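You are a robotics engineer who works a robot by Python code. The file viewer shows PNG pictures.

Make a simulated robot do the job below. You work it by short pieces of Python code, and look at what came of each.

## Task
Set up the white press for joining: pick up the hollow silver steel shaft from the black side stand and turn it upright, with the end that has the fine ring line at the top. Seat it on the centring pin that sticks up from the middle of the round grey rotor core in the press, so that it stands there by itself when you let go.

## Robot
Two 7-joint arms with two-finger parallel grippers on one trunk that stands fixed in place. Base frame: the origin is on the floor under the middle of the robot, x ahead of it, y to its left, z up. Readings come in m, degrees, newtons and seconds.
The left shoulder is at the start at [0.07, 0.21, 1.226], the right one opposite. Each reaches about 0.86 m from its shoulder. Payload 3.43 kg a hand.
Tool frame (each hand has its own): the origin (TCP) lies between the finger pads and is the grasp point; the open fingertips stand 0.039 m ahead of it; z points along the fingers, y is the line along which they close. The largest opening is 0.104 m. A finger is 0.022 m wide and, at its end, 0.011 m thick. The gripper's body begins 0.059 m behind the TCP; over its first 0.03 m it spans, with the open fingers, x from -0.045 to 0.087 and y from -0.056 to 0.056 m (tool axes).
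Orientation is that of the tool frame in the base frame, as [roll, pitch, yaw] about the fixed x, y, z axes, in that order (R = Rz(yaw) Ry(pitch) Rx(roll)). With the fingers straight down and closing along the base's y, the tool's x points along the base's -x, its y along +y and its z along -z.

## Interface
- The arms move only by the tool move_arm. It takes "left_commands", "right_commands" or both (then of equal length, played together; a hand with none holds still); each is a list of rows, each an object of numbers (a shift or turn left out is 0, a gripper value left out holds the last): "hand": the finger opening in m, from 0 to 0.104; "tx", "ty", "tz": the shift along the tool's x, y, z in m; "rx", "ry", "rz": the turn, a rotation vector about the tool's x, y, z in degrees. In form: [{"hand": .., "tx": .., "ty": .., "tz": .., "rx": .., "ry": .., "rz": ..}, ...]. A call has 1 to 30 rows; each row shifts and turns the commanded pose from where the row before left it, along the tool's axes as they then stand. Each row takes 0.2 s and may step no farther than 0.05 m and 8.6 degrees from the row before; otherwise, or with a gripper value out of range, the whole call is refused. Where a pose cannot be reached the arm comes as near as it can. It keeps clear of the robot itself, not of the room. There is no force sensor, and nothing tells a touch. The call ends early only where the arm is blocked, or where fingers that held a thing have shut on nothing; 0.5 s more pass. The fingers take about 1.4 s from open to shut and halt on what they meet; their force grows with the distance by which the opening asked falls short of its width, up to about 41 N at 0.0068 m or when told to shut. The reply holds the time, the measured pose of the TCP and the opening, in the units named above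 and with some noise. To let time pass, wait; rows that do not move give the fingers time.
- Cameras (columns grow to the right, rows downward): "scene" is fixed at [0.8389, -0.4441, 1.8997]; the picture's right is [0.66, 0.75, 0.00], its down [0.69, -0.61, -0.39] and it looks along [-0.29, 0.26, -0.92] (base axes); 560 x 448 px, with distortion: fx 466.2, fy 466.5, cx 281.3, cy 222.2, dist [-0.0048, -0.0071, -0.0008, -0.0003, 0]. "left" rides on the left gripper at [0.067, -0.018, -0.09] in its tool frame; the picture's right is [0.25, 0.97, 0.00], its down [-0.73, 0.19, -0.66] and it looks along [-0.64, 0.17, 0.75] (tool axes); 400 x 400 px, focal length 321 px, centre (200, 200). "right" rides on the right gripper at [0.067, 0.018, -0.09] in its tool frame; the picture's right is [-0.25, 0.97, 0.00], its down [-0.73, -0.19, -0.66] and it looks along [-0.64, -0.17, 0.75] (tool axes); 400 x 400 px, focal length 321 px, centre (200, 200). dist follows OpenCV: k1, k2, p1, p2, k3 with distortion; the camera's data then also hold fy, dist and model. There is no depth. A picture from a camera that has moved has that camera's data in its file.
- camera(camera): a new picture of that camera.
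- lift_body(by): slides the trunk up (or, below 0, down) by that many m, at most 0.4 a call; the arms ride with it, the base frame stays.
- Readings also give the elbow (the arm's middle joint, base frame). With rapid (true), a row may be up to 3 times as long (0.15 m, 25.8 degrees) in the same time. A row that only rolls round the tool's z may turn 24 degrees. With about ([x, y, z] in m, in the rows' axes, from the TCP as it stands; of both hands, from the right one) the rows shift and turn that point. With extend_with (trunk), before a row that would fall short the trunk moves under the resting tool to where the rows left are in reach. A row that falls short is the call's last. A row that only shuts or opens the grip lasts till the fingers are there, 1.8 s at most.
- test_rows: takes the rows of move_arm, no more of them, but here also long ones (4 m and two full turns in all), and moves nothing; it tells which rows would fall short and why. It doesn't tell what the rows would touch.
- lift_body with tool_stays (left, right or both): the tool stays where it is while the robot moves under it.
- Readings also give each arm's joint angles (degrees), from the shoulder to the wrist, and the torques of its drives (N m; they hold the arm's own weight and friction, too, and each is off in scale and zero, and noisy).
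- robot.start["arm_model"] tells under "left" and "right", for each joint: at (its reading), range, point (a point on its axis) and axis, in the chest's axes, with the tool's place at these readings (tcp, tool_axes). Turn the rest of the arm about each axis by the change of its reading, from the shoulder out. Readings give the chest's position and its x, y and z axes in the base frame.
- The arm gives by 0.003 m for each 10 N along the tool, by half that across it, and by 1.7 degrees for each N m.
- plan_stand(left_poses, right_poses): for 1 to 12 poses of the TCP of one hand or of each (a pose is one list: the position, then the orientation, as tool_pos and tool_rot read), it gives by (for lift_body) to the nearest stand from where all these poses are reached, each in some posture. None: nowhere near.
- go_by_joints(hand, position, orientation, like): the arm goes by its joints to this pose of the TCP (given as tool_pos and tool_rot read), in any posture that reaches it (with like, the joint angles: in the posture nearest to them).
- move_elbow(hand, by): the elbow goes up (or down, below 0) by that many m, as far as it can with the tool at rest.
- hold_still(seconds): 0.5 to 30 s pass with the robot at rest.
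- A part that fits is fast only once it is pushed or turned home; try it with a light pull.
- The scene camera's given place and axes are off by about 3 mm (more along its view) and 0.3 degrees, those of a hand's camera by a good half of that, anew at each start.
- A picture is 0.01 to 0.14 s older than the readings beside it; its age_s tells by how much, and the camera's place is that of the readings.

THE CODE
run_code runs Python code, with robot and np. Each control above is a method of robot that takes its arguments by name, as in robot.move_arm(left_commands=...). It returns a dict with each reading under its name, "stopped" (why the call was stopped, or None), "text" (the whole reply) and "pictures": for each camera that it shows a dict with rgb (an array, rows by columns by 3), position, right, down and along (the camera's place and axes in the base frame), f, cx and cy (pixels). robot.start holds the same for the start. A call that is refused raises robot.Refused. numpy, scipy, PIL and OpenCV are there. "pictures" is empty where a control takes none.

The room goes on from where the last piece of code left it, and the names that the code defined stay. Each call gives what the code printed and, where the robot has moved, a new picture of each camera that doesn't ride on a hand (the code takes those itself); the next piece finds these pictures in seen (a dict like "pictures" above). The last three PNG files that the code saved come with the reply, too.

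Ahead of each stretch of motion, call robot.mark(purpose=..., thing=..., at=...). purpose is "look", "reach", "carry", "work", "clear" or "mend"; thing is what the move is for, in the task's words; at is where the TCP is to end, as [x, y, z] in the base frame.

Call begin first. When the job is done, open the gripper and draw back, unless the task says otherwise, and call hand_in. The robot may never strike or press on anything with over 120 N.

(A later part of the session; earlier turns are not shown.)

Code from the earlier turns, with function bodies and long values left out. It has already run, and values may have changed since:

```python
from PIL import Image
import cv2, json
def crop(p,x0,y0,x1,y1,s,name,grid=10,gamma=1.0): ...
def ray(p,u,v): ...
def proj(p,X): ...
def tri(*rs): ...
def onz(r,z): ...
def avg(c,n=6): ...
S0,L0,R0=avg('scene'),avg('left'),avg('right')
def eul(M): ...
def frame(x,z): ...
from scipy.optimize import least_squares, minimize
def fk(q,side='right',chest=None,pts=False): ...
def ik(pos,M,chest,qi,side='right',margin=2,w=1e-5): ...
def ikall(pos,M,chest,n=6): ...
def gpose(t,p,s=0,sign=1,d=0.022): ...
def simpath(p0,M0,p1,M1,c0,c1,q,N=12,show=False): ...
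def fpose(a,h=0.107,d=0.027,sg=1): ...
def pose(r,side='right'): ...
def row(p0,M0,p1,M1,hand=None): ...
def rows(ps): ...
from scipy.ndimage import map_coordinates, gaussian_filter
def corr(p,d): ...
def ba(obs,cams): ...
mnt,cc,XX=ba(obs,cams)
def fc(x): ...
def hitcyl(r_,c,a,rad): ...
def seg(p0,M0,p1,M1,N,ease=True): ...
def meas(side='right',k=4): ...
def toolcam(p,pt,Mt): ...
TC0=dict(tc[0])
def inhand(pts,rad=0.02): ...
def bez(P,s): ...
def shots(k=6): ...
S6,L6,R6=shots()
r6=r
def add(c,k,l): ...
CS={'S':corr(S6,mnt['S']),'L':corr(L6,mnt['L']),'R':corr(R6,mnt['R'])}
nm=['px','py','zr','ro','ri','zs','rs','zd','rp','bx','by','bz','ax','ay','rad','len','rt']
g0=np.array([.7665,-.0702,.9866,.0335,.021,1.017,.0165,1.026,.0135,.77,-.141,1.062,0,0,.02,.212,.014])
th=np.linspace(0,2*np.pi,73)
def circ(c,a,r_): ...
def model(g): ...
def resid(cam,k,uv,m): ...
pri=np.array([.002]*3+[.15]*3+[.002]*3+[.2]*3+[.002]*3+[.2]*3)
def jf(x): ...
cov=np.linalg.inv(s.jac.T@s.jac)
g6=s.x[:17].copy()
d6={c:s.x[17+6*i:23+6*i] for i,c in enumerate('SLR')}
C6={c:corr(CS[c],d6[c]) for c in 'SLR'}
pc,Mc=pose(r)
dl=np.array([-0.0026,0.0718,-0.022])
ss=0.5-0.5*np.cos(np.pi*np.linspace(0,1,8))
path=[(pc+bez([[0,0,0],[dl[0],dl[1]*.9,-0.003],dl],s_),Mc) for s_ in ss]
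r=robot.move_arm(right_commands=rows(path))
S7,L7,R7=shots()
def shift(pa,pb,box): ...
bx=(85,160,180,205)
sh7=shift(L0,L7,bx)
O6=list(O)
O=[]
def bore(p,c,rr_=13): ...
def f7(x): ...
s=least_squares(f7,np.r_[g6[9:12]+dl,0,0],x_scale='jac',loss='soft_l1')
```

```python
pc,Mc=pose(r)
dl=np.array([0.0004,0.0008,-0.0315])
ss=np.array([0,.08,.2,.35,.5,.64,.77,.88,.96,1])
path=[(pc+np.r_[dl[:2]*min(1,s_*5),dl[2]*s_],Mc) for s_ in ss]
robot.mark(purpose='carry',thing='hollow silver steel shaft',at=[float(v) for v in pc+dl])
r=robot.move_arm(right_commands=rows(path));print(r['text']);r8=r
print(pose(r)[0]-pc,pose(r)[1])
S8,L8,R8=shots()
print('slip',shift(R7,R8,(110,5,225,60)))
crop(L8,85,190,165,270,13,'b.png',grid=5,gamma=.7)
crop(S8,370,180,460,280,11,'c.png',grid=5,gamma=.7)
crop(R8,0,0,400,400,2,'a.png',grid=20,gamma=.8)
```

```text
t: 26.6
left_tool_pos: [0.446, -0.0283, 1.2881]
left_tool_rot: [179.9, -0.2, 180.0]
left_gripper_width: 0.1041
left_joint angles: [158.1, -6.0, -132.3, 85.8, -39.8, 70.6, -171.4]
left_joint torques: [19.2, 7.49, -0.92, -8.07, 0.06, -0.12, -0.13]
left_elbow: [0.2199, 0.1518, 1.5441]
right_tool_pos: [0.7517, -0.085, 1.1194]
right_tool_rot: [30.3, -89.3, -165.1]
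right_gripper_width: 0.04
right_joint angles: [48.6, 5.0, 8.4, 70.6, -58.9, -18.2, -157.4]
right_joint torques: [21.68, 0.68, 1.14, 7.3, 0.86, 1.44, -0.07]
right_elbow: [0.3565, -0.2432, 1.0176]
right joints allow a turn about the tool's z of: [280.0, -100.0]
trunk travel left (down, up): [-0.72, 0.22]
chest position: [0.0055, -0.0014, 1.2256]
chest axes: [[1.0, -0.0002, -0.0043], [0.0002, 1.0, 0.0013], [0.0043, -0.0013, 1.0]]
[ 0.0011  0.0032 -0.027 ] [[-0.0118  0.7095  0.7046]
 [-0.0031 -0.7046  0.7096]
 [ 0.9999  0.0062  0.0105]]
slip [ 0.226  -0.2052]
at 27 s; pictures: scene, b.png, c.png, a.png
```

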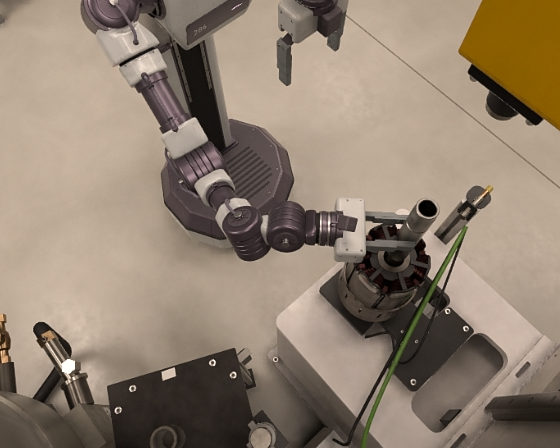

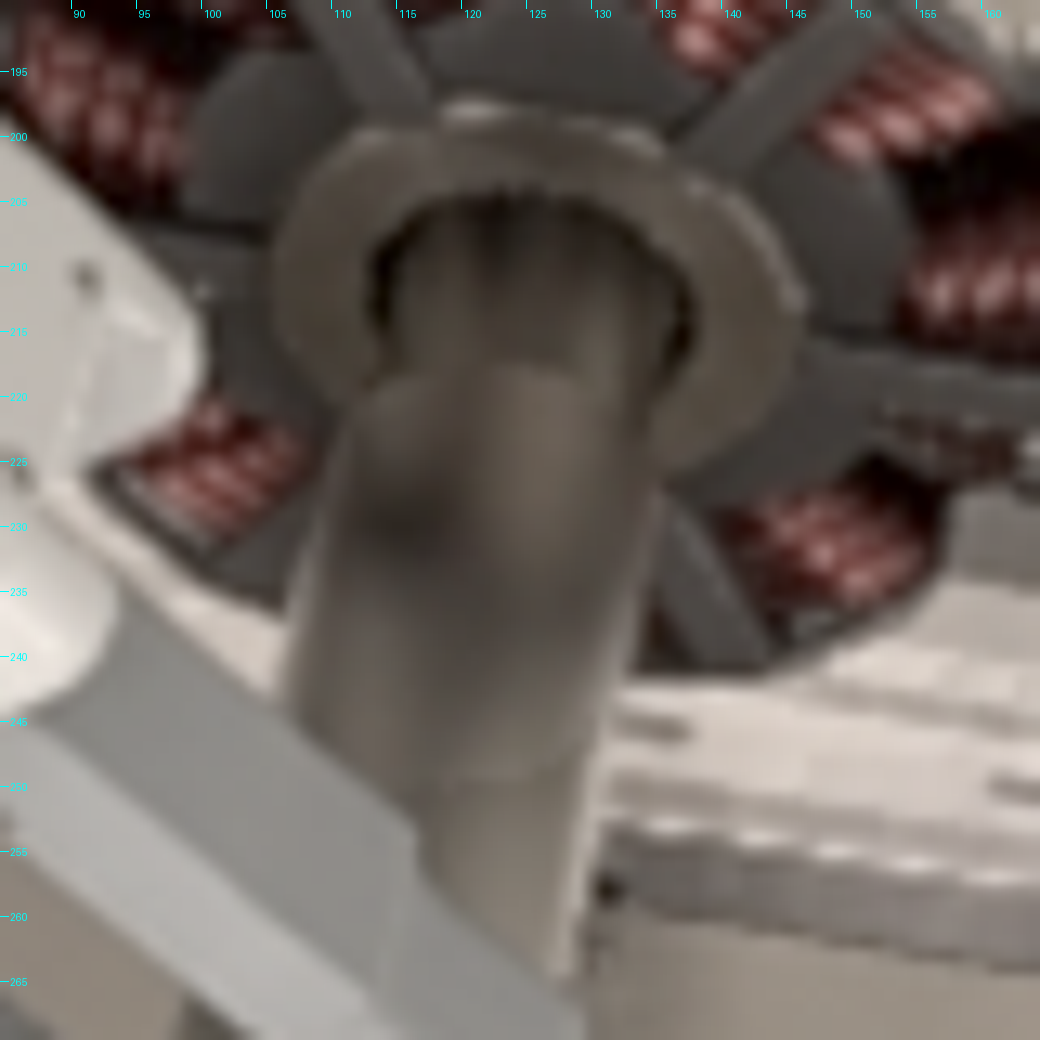

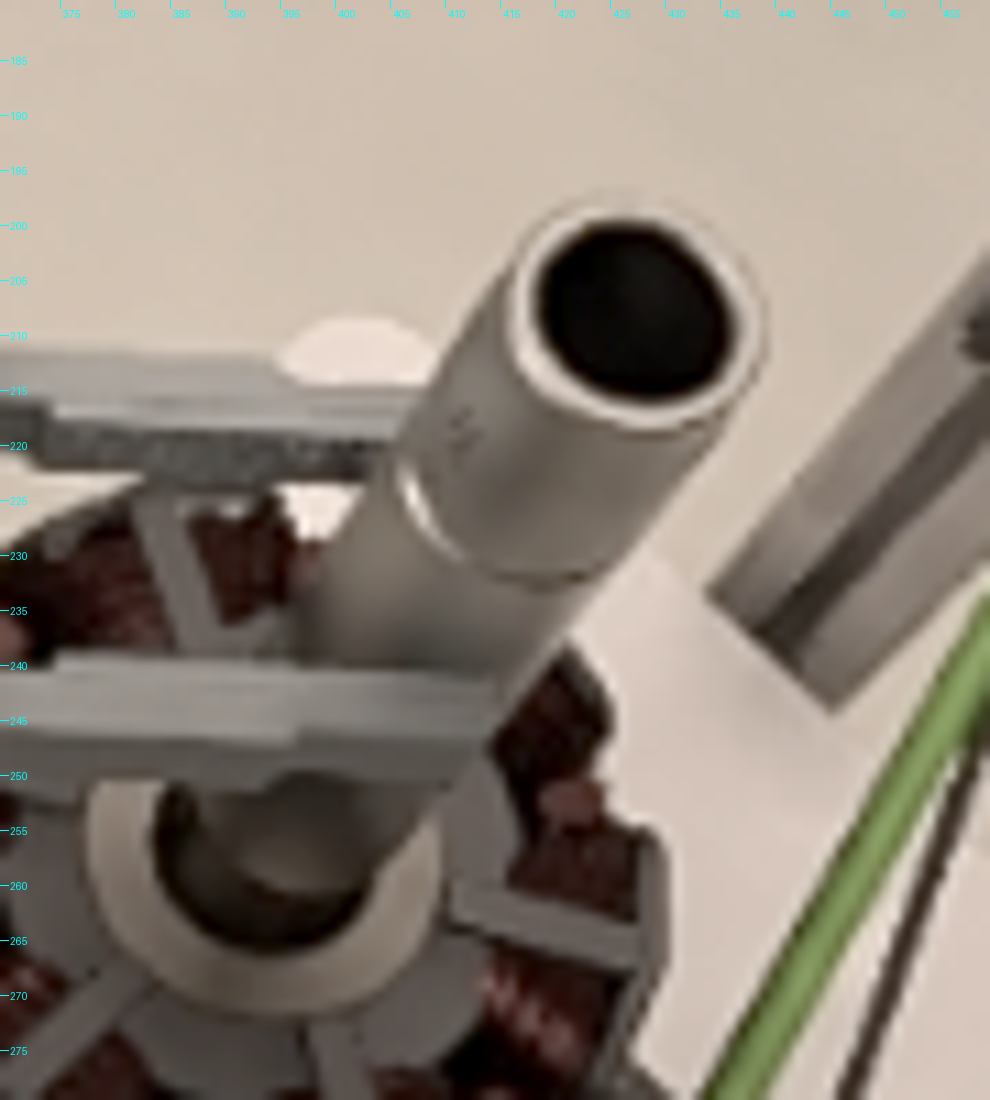

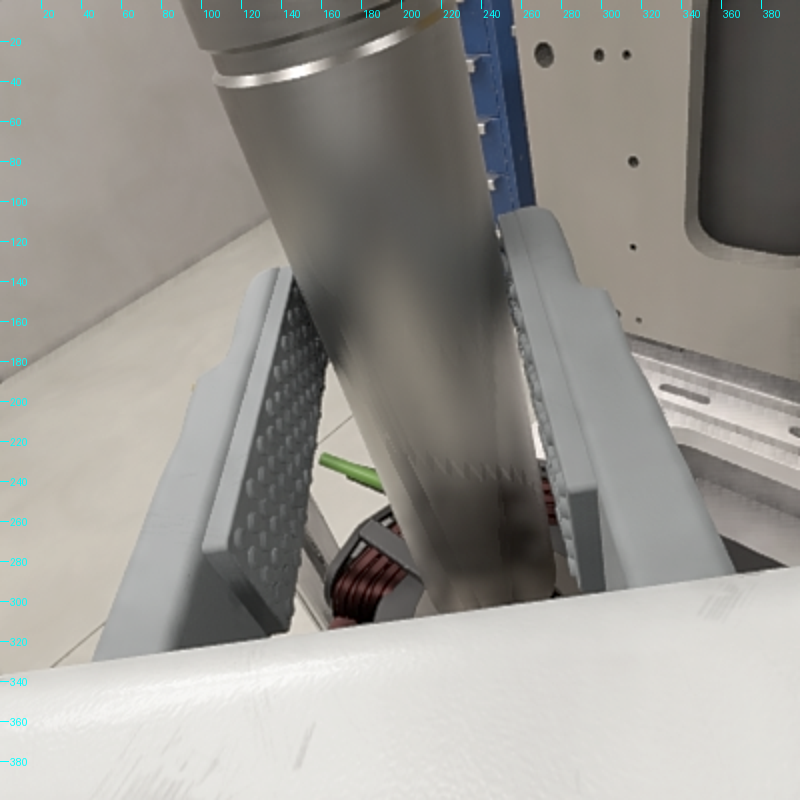

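```python
sh8=shift(L0,L8,(110,160,180,200));print(sh8)
O7=list(O);O=[]
add('L','sil',[np.array(p)-sh8 for p in [(109,225),(106.2,236),(135.8,229),(132.8,240),(129.8,256)]])
add('L','bot',[np.array(p)-sh8 for p in [(111.5,220.6),(115,218.6),(120,217.6),(126,217.8),(131,219.8),(134.5,223)]])
add('S','bot',[(387.3,252.5),(389.5,257),(393,260),(397,261),(401,260.3),(404.5,257.7)])
add('S','sil',[(398.5,228.3),(402,223.7),(407.3,216),(422.8,234),(429.3,225.8),(416,242.5)])
add('S','top',bore(S8,(427,208)))
def f7(x):
    g=g6.copy();g[9:14]=x;m=model(g)
    return np.r_[[resid(C6[c],k,uv,m)/0.35 for c,k,uv in O],(x[3:]-[-0.008,-0.003])/0.006]
s=least_squares(f7,np.r_[g6[[0,1,5]],0,0],x_scale='jac',loss='soft_l1')
print(s.x,'to pin',g6[[0,1,5]]-s.x[:3],np.round(s.fun*.35,1))
def botpos(Rk):
    Mk=np.stack([Rk[k] for k in ['right','down','along']],1)@np.stack([TC0[k] for k in ['right','down','along']],1).T
    return Rk['position']+Mk@(np.array([-0.104,0,0.0248])-TC0['position']),Mk[:,0]
for Rk in (R6,R7,R8):print(botpos(Rk))
ims=[crop(p,103,197,143,242,11,None,grid=5,gamma=.6) for p in (L6,L7,L8)]
W=Image.new('RGB',(440*3,495));[W.paste(im,(440*i,0)) for i,im in enumerate(ims)];W.save('a.png')
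```

```text
[-0.2189  0.2637]
[ 0.768  -0.069   1.0138 -0.004  -0.0021] to pin [ 0.0005 -0.0007 -0.0018] [ 0.7  0.3  0.6 -0.   0.2  0.  -0.4 -0.6 -0.1  0.2  0.4 -0.1  0.   0.4
  0.3  0.1 -0.3  0.5  0.  -0.3 -0.4 -0.3 -0.5 -0.1  0.3  0.2  0.1 -0.
 -0.1 -0.1 -0.1 -0.1 -0.1 -0.1  0.2  0.   0.  -0.4 -0.5  0.2  0.1]
(array([ 0.7726, -0.1418,  1.0644]), array([0.0003, 0.0029, 0.9999]))
(array([ 0.771 , -0.07  ,  1.0433]), array([0.0006, 0.0003, 1.    ]))
(array([ 0.7696, -0.069 ,  1.0141]), array([-0.008 , -0.0019,  1.    ]))
at 27 s; pictures: a.png
```

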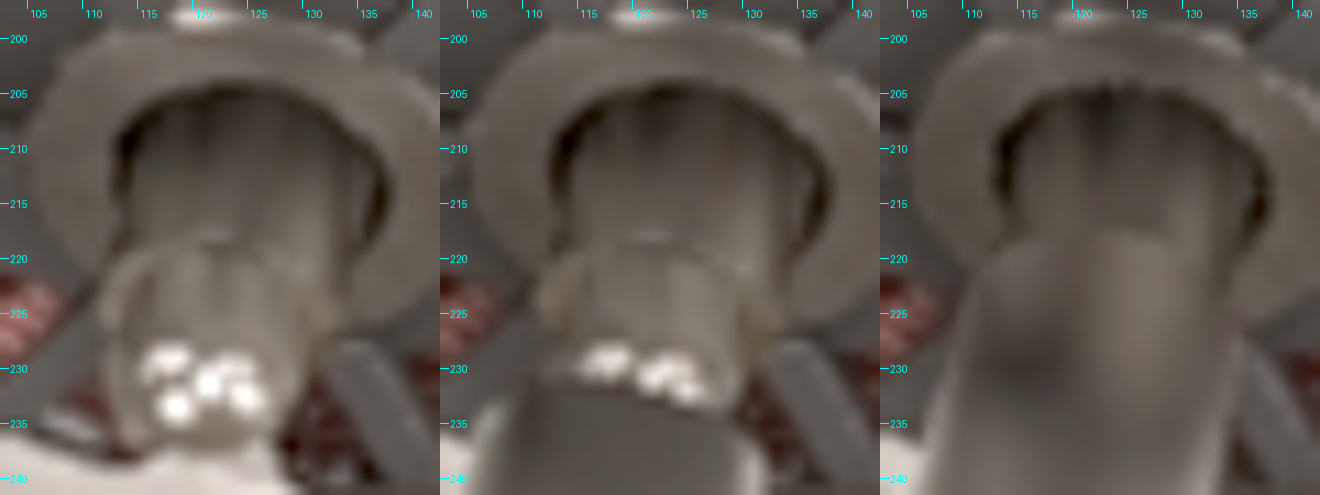

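```python
pc,Mc=pose(r)
robot.mark(purpose='work',thing='hollow silver steel shaft',at=[float(v) for v in pc-[0,0,.003]])
r=robot.move_arm(right_commands=[dict(tx=-0.001,ry=-0.2)]*3);print(r['text']);r9=r
S9,L9,R9=shots()
print(botpos(R9),'slip',shift(R7,R9,(110,5,225,60)))
print([cv2.fitEllipse(np.float32(bore(p,(427,208))))[0] for p in (S8,S9)],proj(C6['S'],[g6[0],g6[1],g6[5]+g6[15]]))
ims=[crop(p,103,197,143,242,11,None,grid=5,gamma=.6) for p in (L6,L8,L9)]
W=Image.new('RGB',(440*3,495));[W.paste(im,(440*i,0)) for i,im in enumerate(ims)];W.save('a.png')
```

```text
t: 27.3
left_tool_pos: [0.446, -0.028, 1.288]
left_tool_rot: [179.9, -0.2, 180.0]
left_gripper_width: 0.1041
left_joint angles: [158.0, -6.1, -132.4, 85.7, -39.8, 70.7, -171.5]
left_joint torques: [19.07, 6.96, 0.19, -8.1, 0.05, -0.07, -0.12]
left_elbow: [0.2199, 0.1518, 1.5441]
right_tool_pos: [0.7512, -0.0849, 1.1194]
right_tool_rot: [40.8, -89.2, -175.8]
right_gripper_width: 0.04
right_joint angles: [48.4, 5.0, 8.3, 70.8, -58.6, -18.1, -157.6]
right_joint torques: [16.73, 0.66, -0.39, 5.56, -0.11, 0.24, 0.04]
right_elbow: [0.3547, -0.245, 1.0147]
right joints allow a turn about the tool's z of: [280.0, -100.0]
trunk travel left (down, up): [-0.72, 0.22]
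chest position: [0.005, -0.0012, 1.2256]
chest axes: [[1.0, 0.0, -0.0038], [0.0, 1.0, 0.001], [0.0038, -0.001, 1.0]]
(array([ 0.7694, -0.0701,  1.0131]), array([-0.012 ,  0.001 ,  0.9999])) slip [ 0.3331 -0.24  ]
[(427.19195556640625, 208.08087158203125), (426.7856750488281, 207.49484252929688)] [427.3755 209.0897]
at 27 s; pictures: scene, a.png
```

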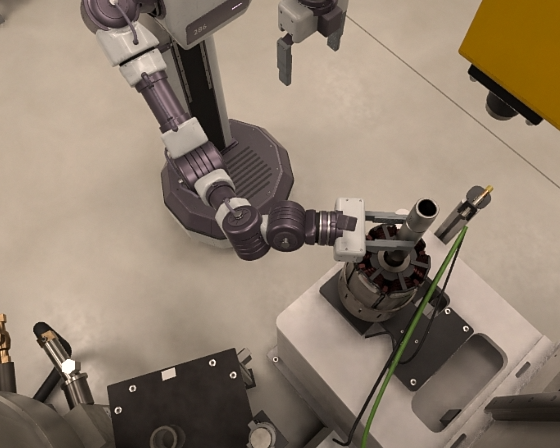

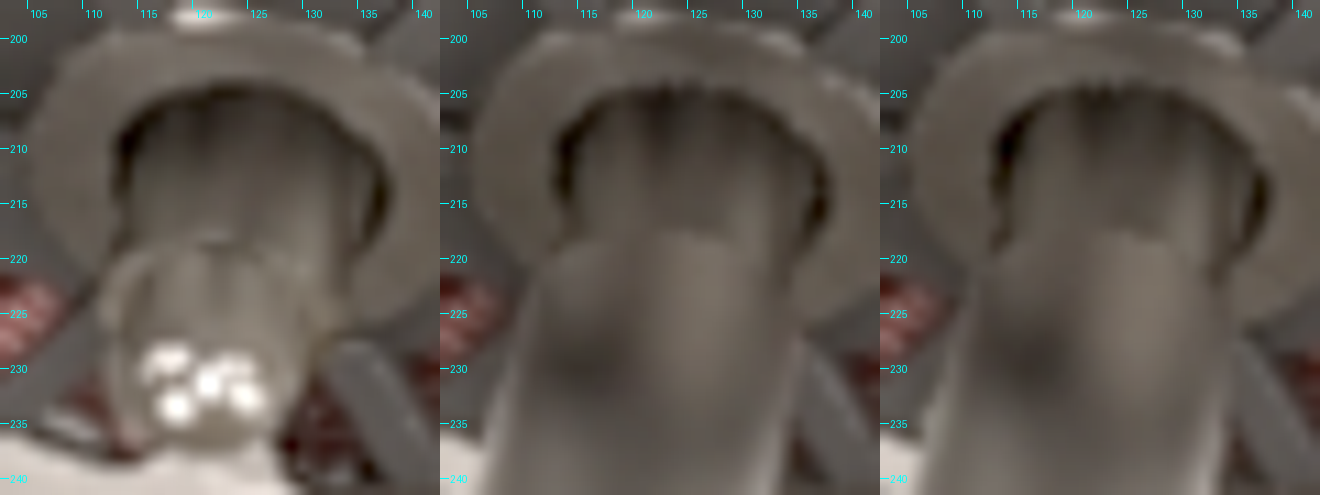

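```python
pc,Mc=pose(r)
pe=pc-0.13*Mc[:,2]
back=rows(seg(pc,Mc,pe,Mc,7))
print(robot.test_rows(right_commands=back)['text'])
robot.mark(purpose='clear',thing='hollow silver steel shaft',at=[float(v) for v in pe])
r=robot.move_arm(right_commands=[dict(hand=0.075)]);print(r['right_tool_pos'],r['right_gripper_width'])
Sa=avg('scene',2);c=np.array(cv2.fitEllipse(np.float32(bore(Sa,(427,208))))[0]);print(c)
if np.linalg.norm(c-[427.4,209.1])<2.5:
    r=robot.move_arm(right_commands=back);print(r['text'])
Sb,Lb,Rb=shots(5)
print(cv2.fitEllipse(np.float32(bore(Sb,(427,208))))[0])
crop(Lb,70,180,180,290,9,'b.png',grid=10,gamma=.7)
crop(Sb,350,180,460,300,8,'c.png',grid=10,gamma=.7)
crop(Rb,0,0,400,400,3,'a.png',grid=20,gamma=.8)
```

```text
every row is in reach
[0.7494, -0.0854, 1.1111] 0.0743
[427.4637 208.9258]
t: 30.9
left_tool_pos: [0.4463, -0.0279, 1.2882]
left_tool_rot: [179.9, -0.3, 180.0]
left_gripper_width: 0.1041
left_joint angles: [158.1, -6.1, -132.6, 85.5, -39.8, 70.9, -171.6]
left_joint torques: [20.08, 7.17, -0.44, -7.84, -0.06, -0.16, -0.15]
left_elbow: [0.2177, 0.147, 1.5418]
right_tool_pos: [0.6577, -0.177, 1.1121]
right_tool_rot: [176.8, -89.5, 48.3]
right_gripper_width: 0.0743
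right_joint angles: [36.4, 18.2, 12.4, 94.2, -68.0, -12.0, -137.2]
right_joint torques: [17.16, 4.98, 2.62, 6.58, 1.52, 1.04, -0.01]
right_elbow: [0.2933, -0.3292, 0.9744]
right joints allow a turn about the tool's z of: [310.0, -50.0]
trunk travel left (down, up): [-0.72, 0.22]
chest position: [0.0043, -0.0017, 1.2258]
chest axes: [[1.0, 0.0, -0.0038], [0.0, 1.0, 0.0013], [0.0038, -0.0013, 1.0]]
(427.47357177734375, 208.93113708496094)
at 31 s; pictures: scene, b.png, c.png, a.png
```

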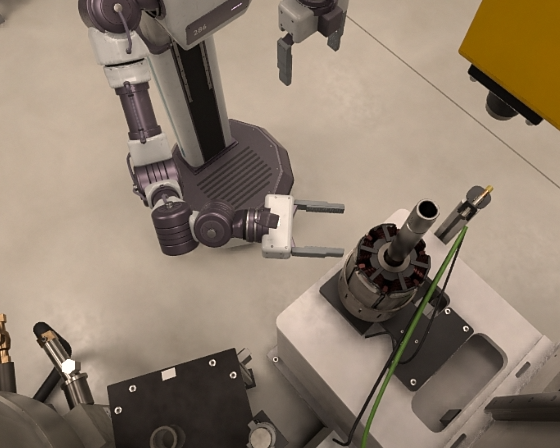

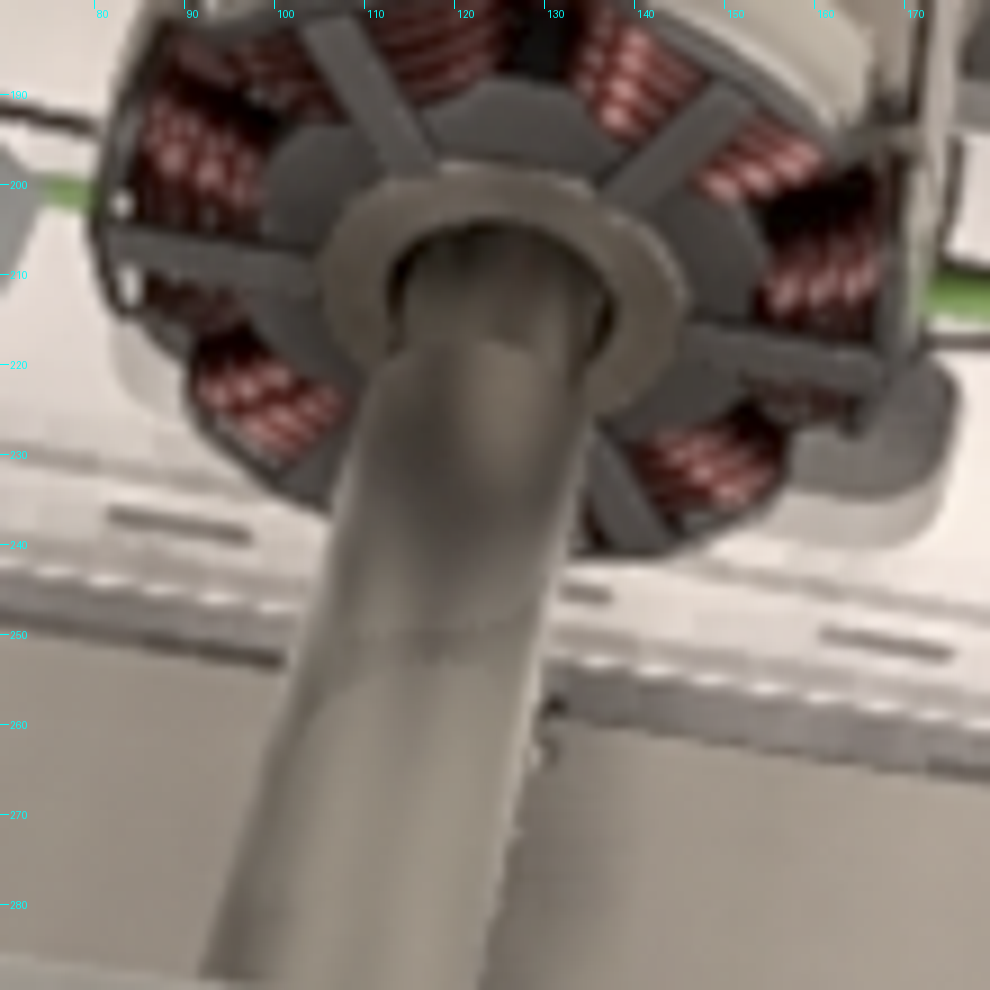

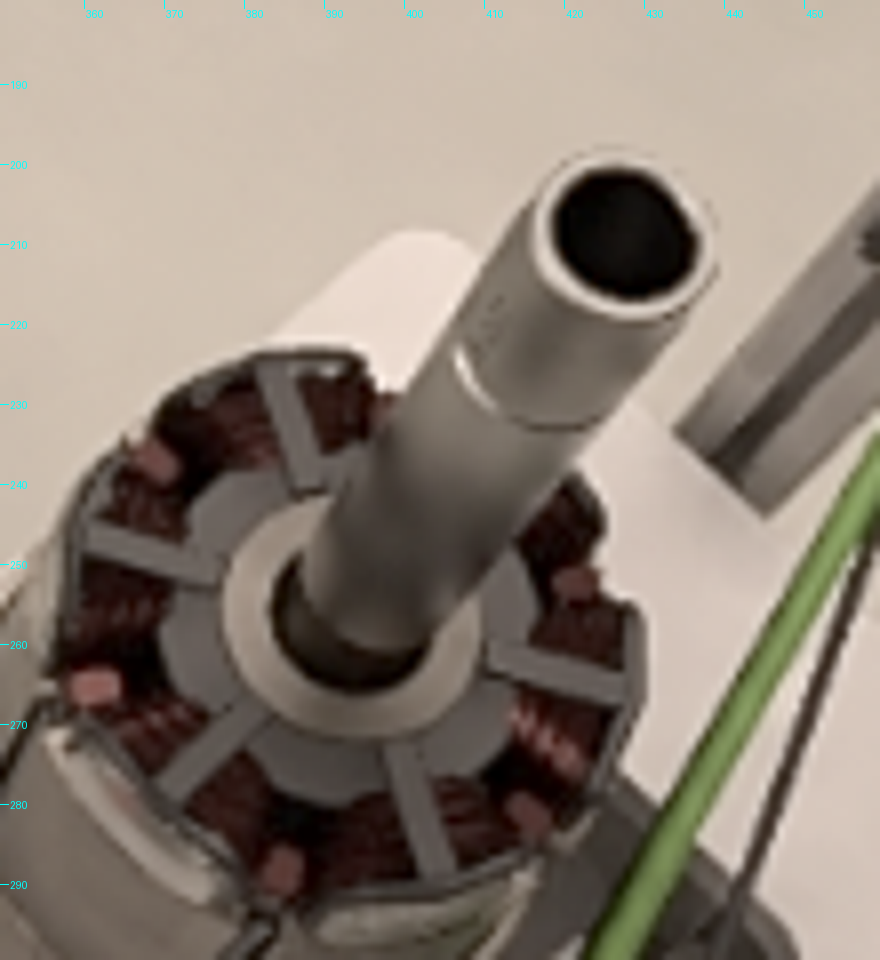

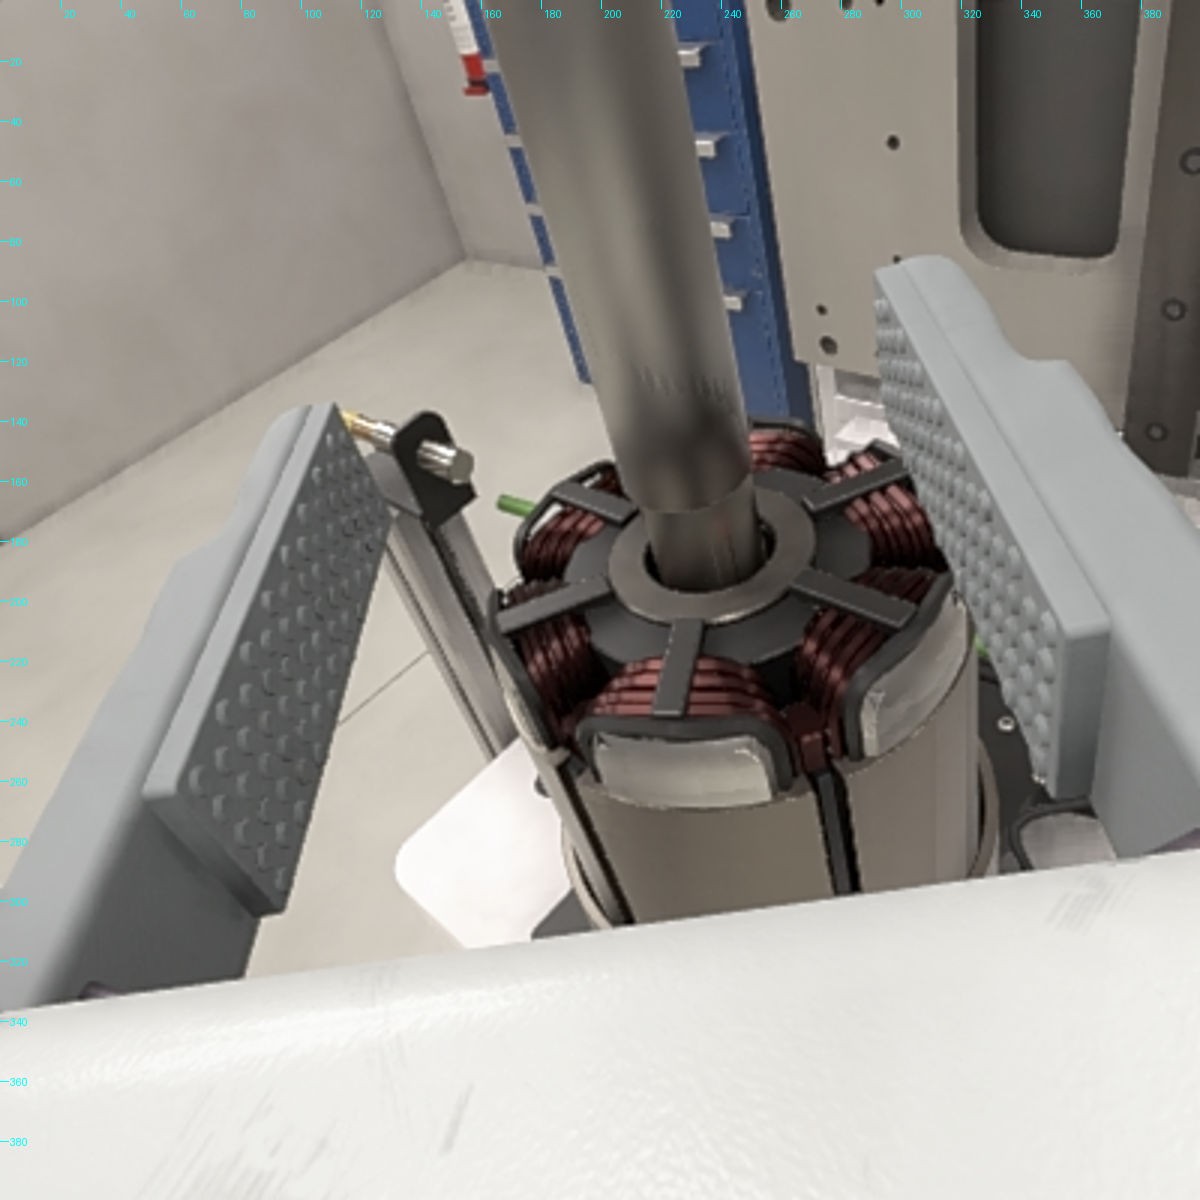

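Request:
hand_in()

```text
Handed in.
```

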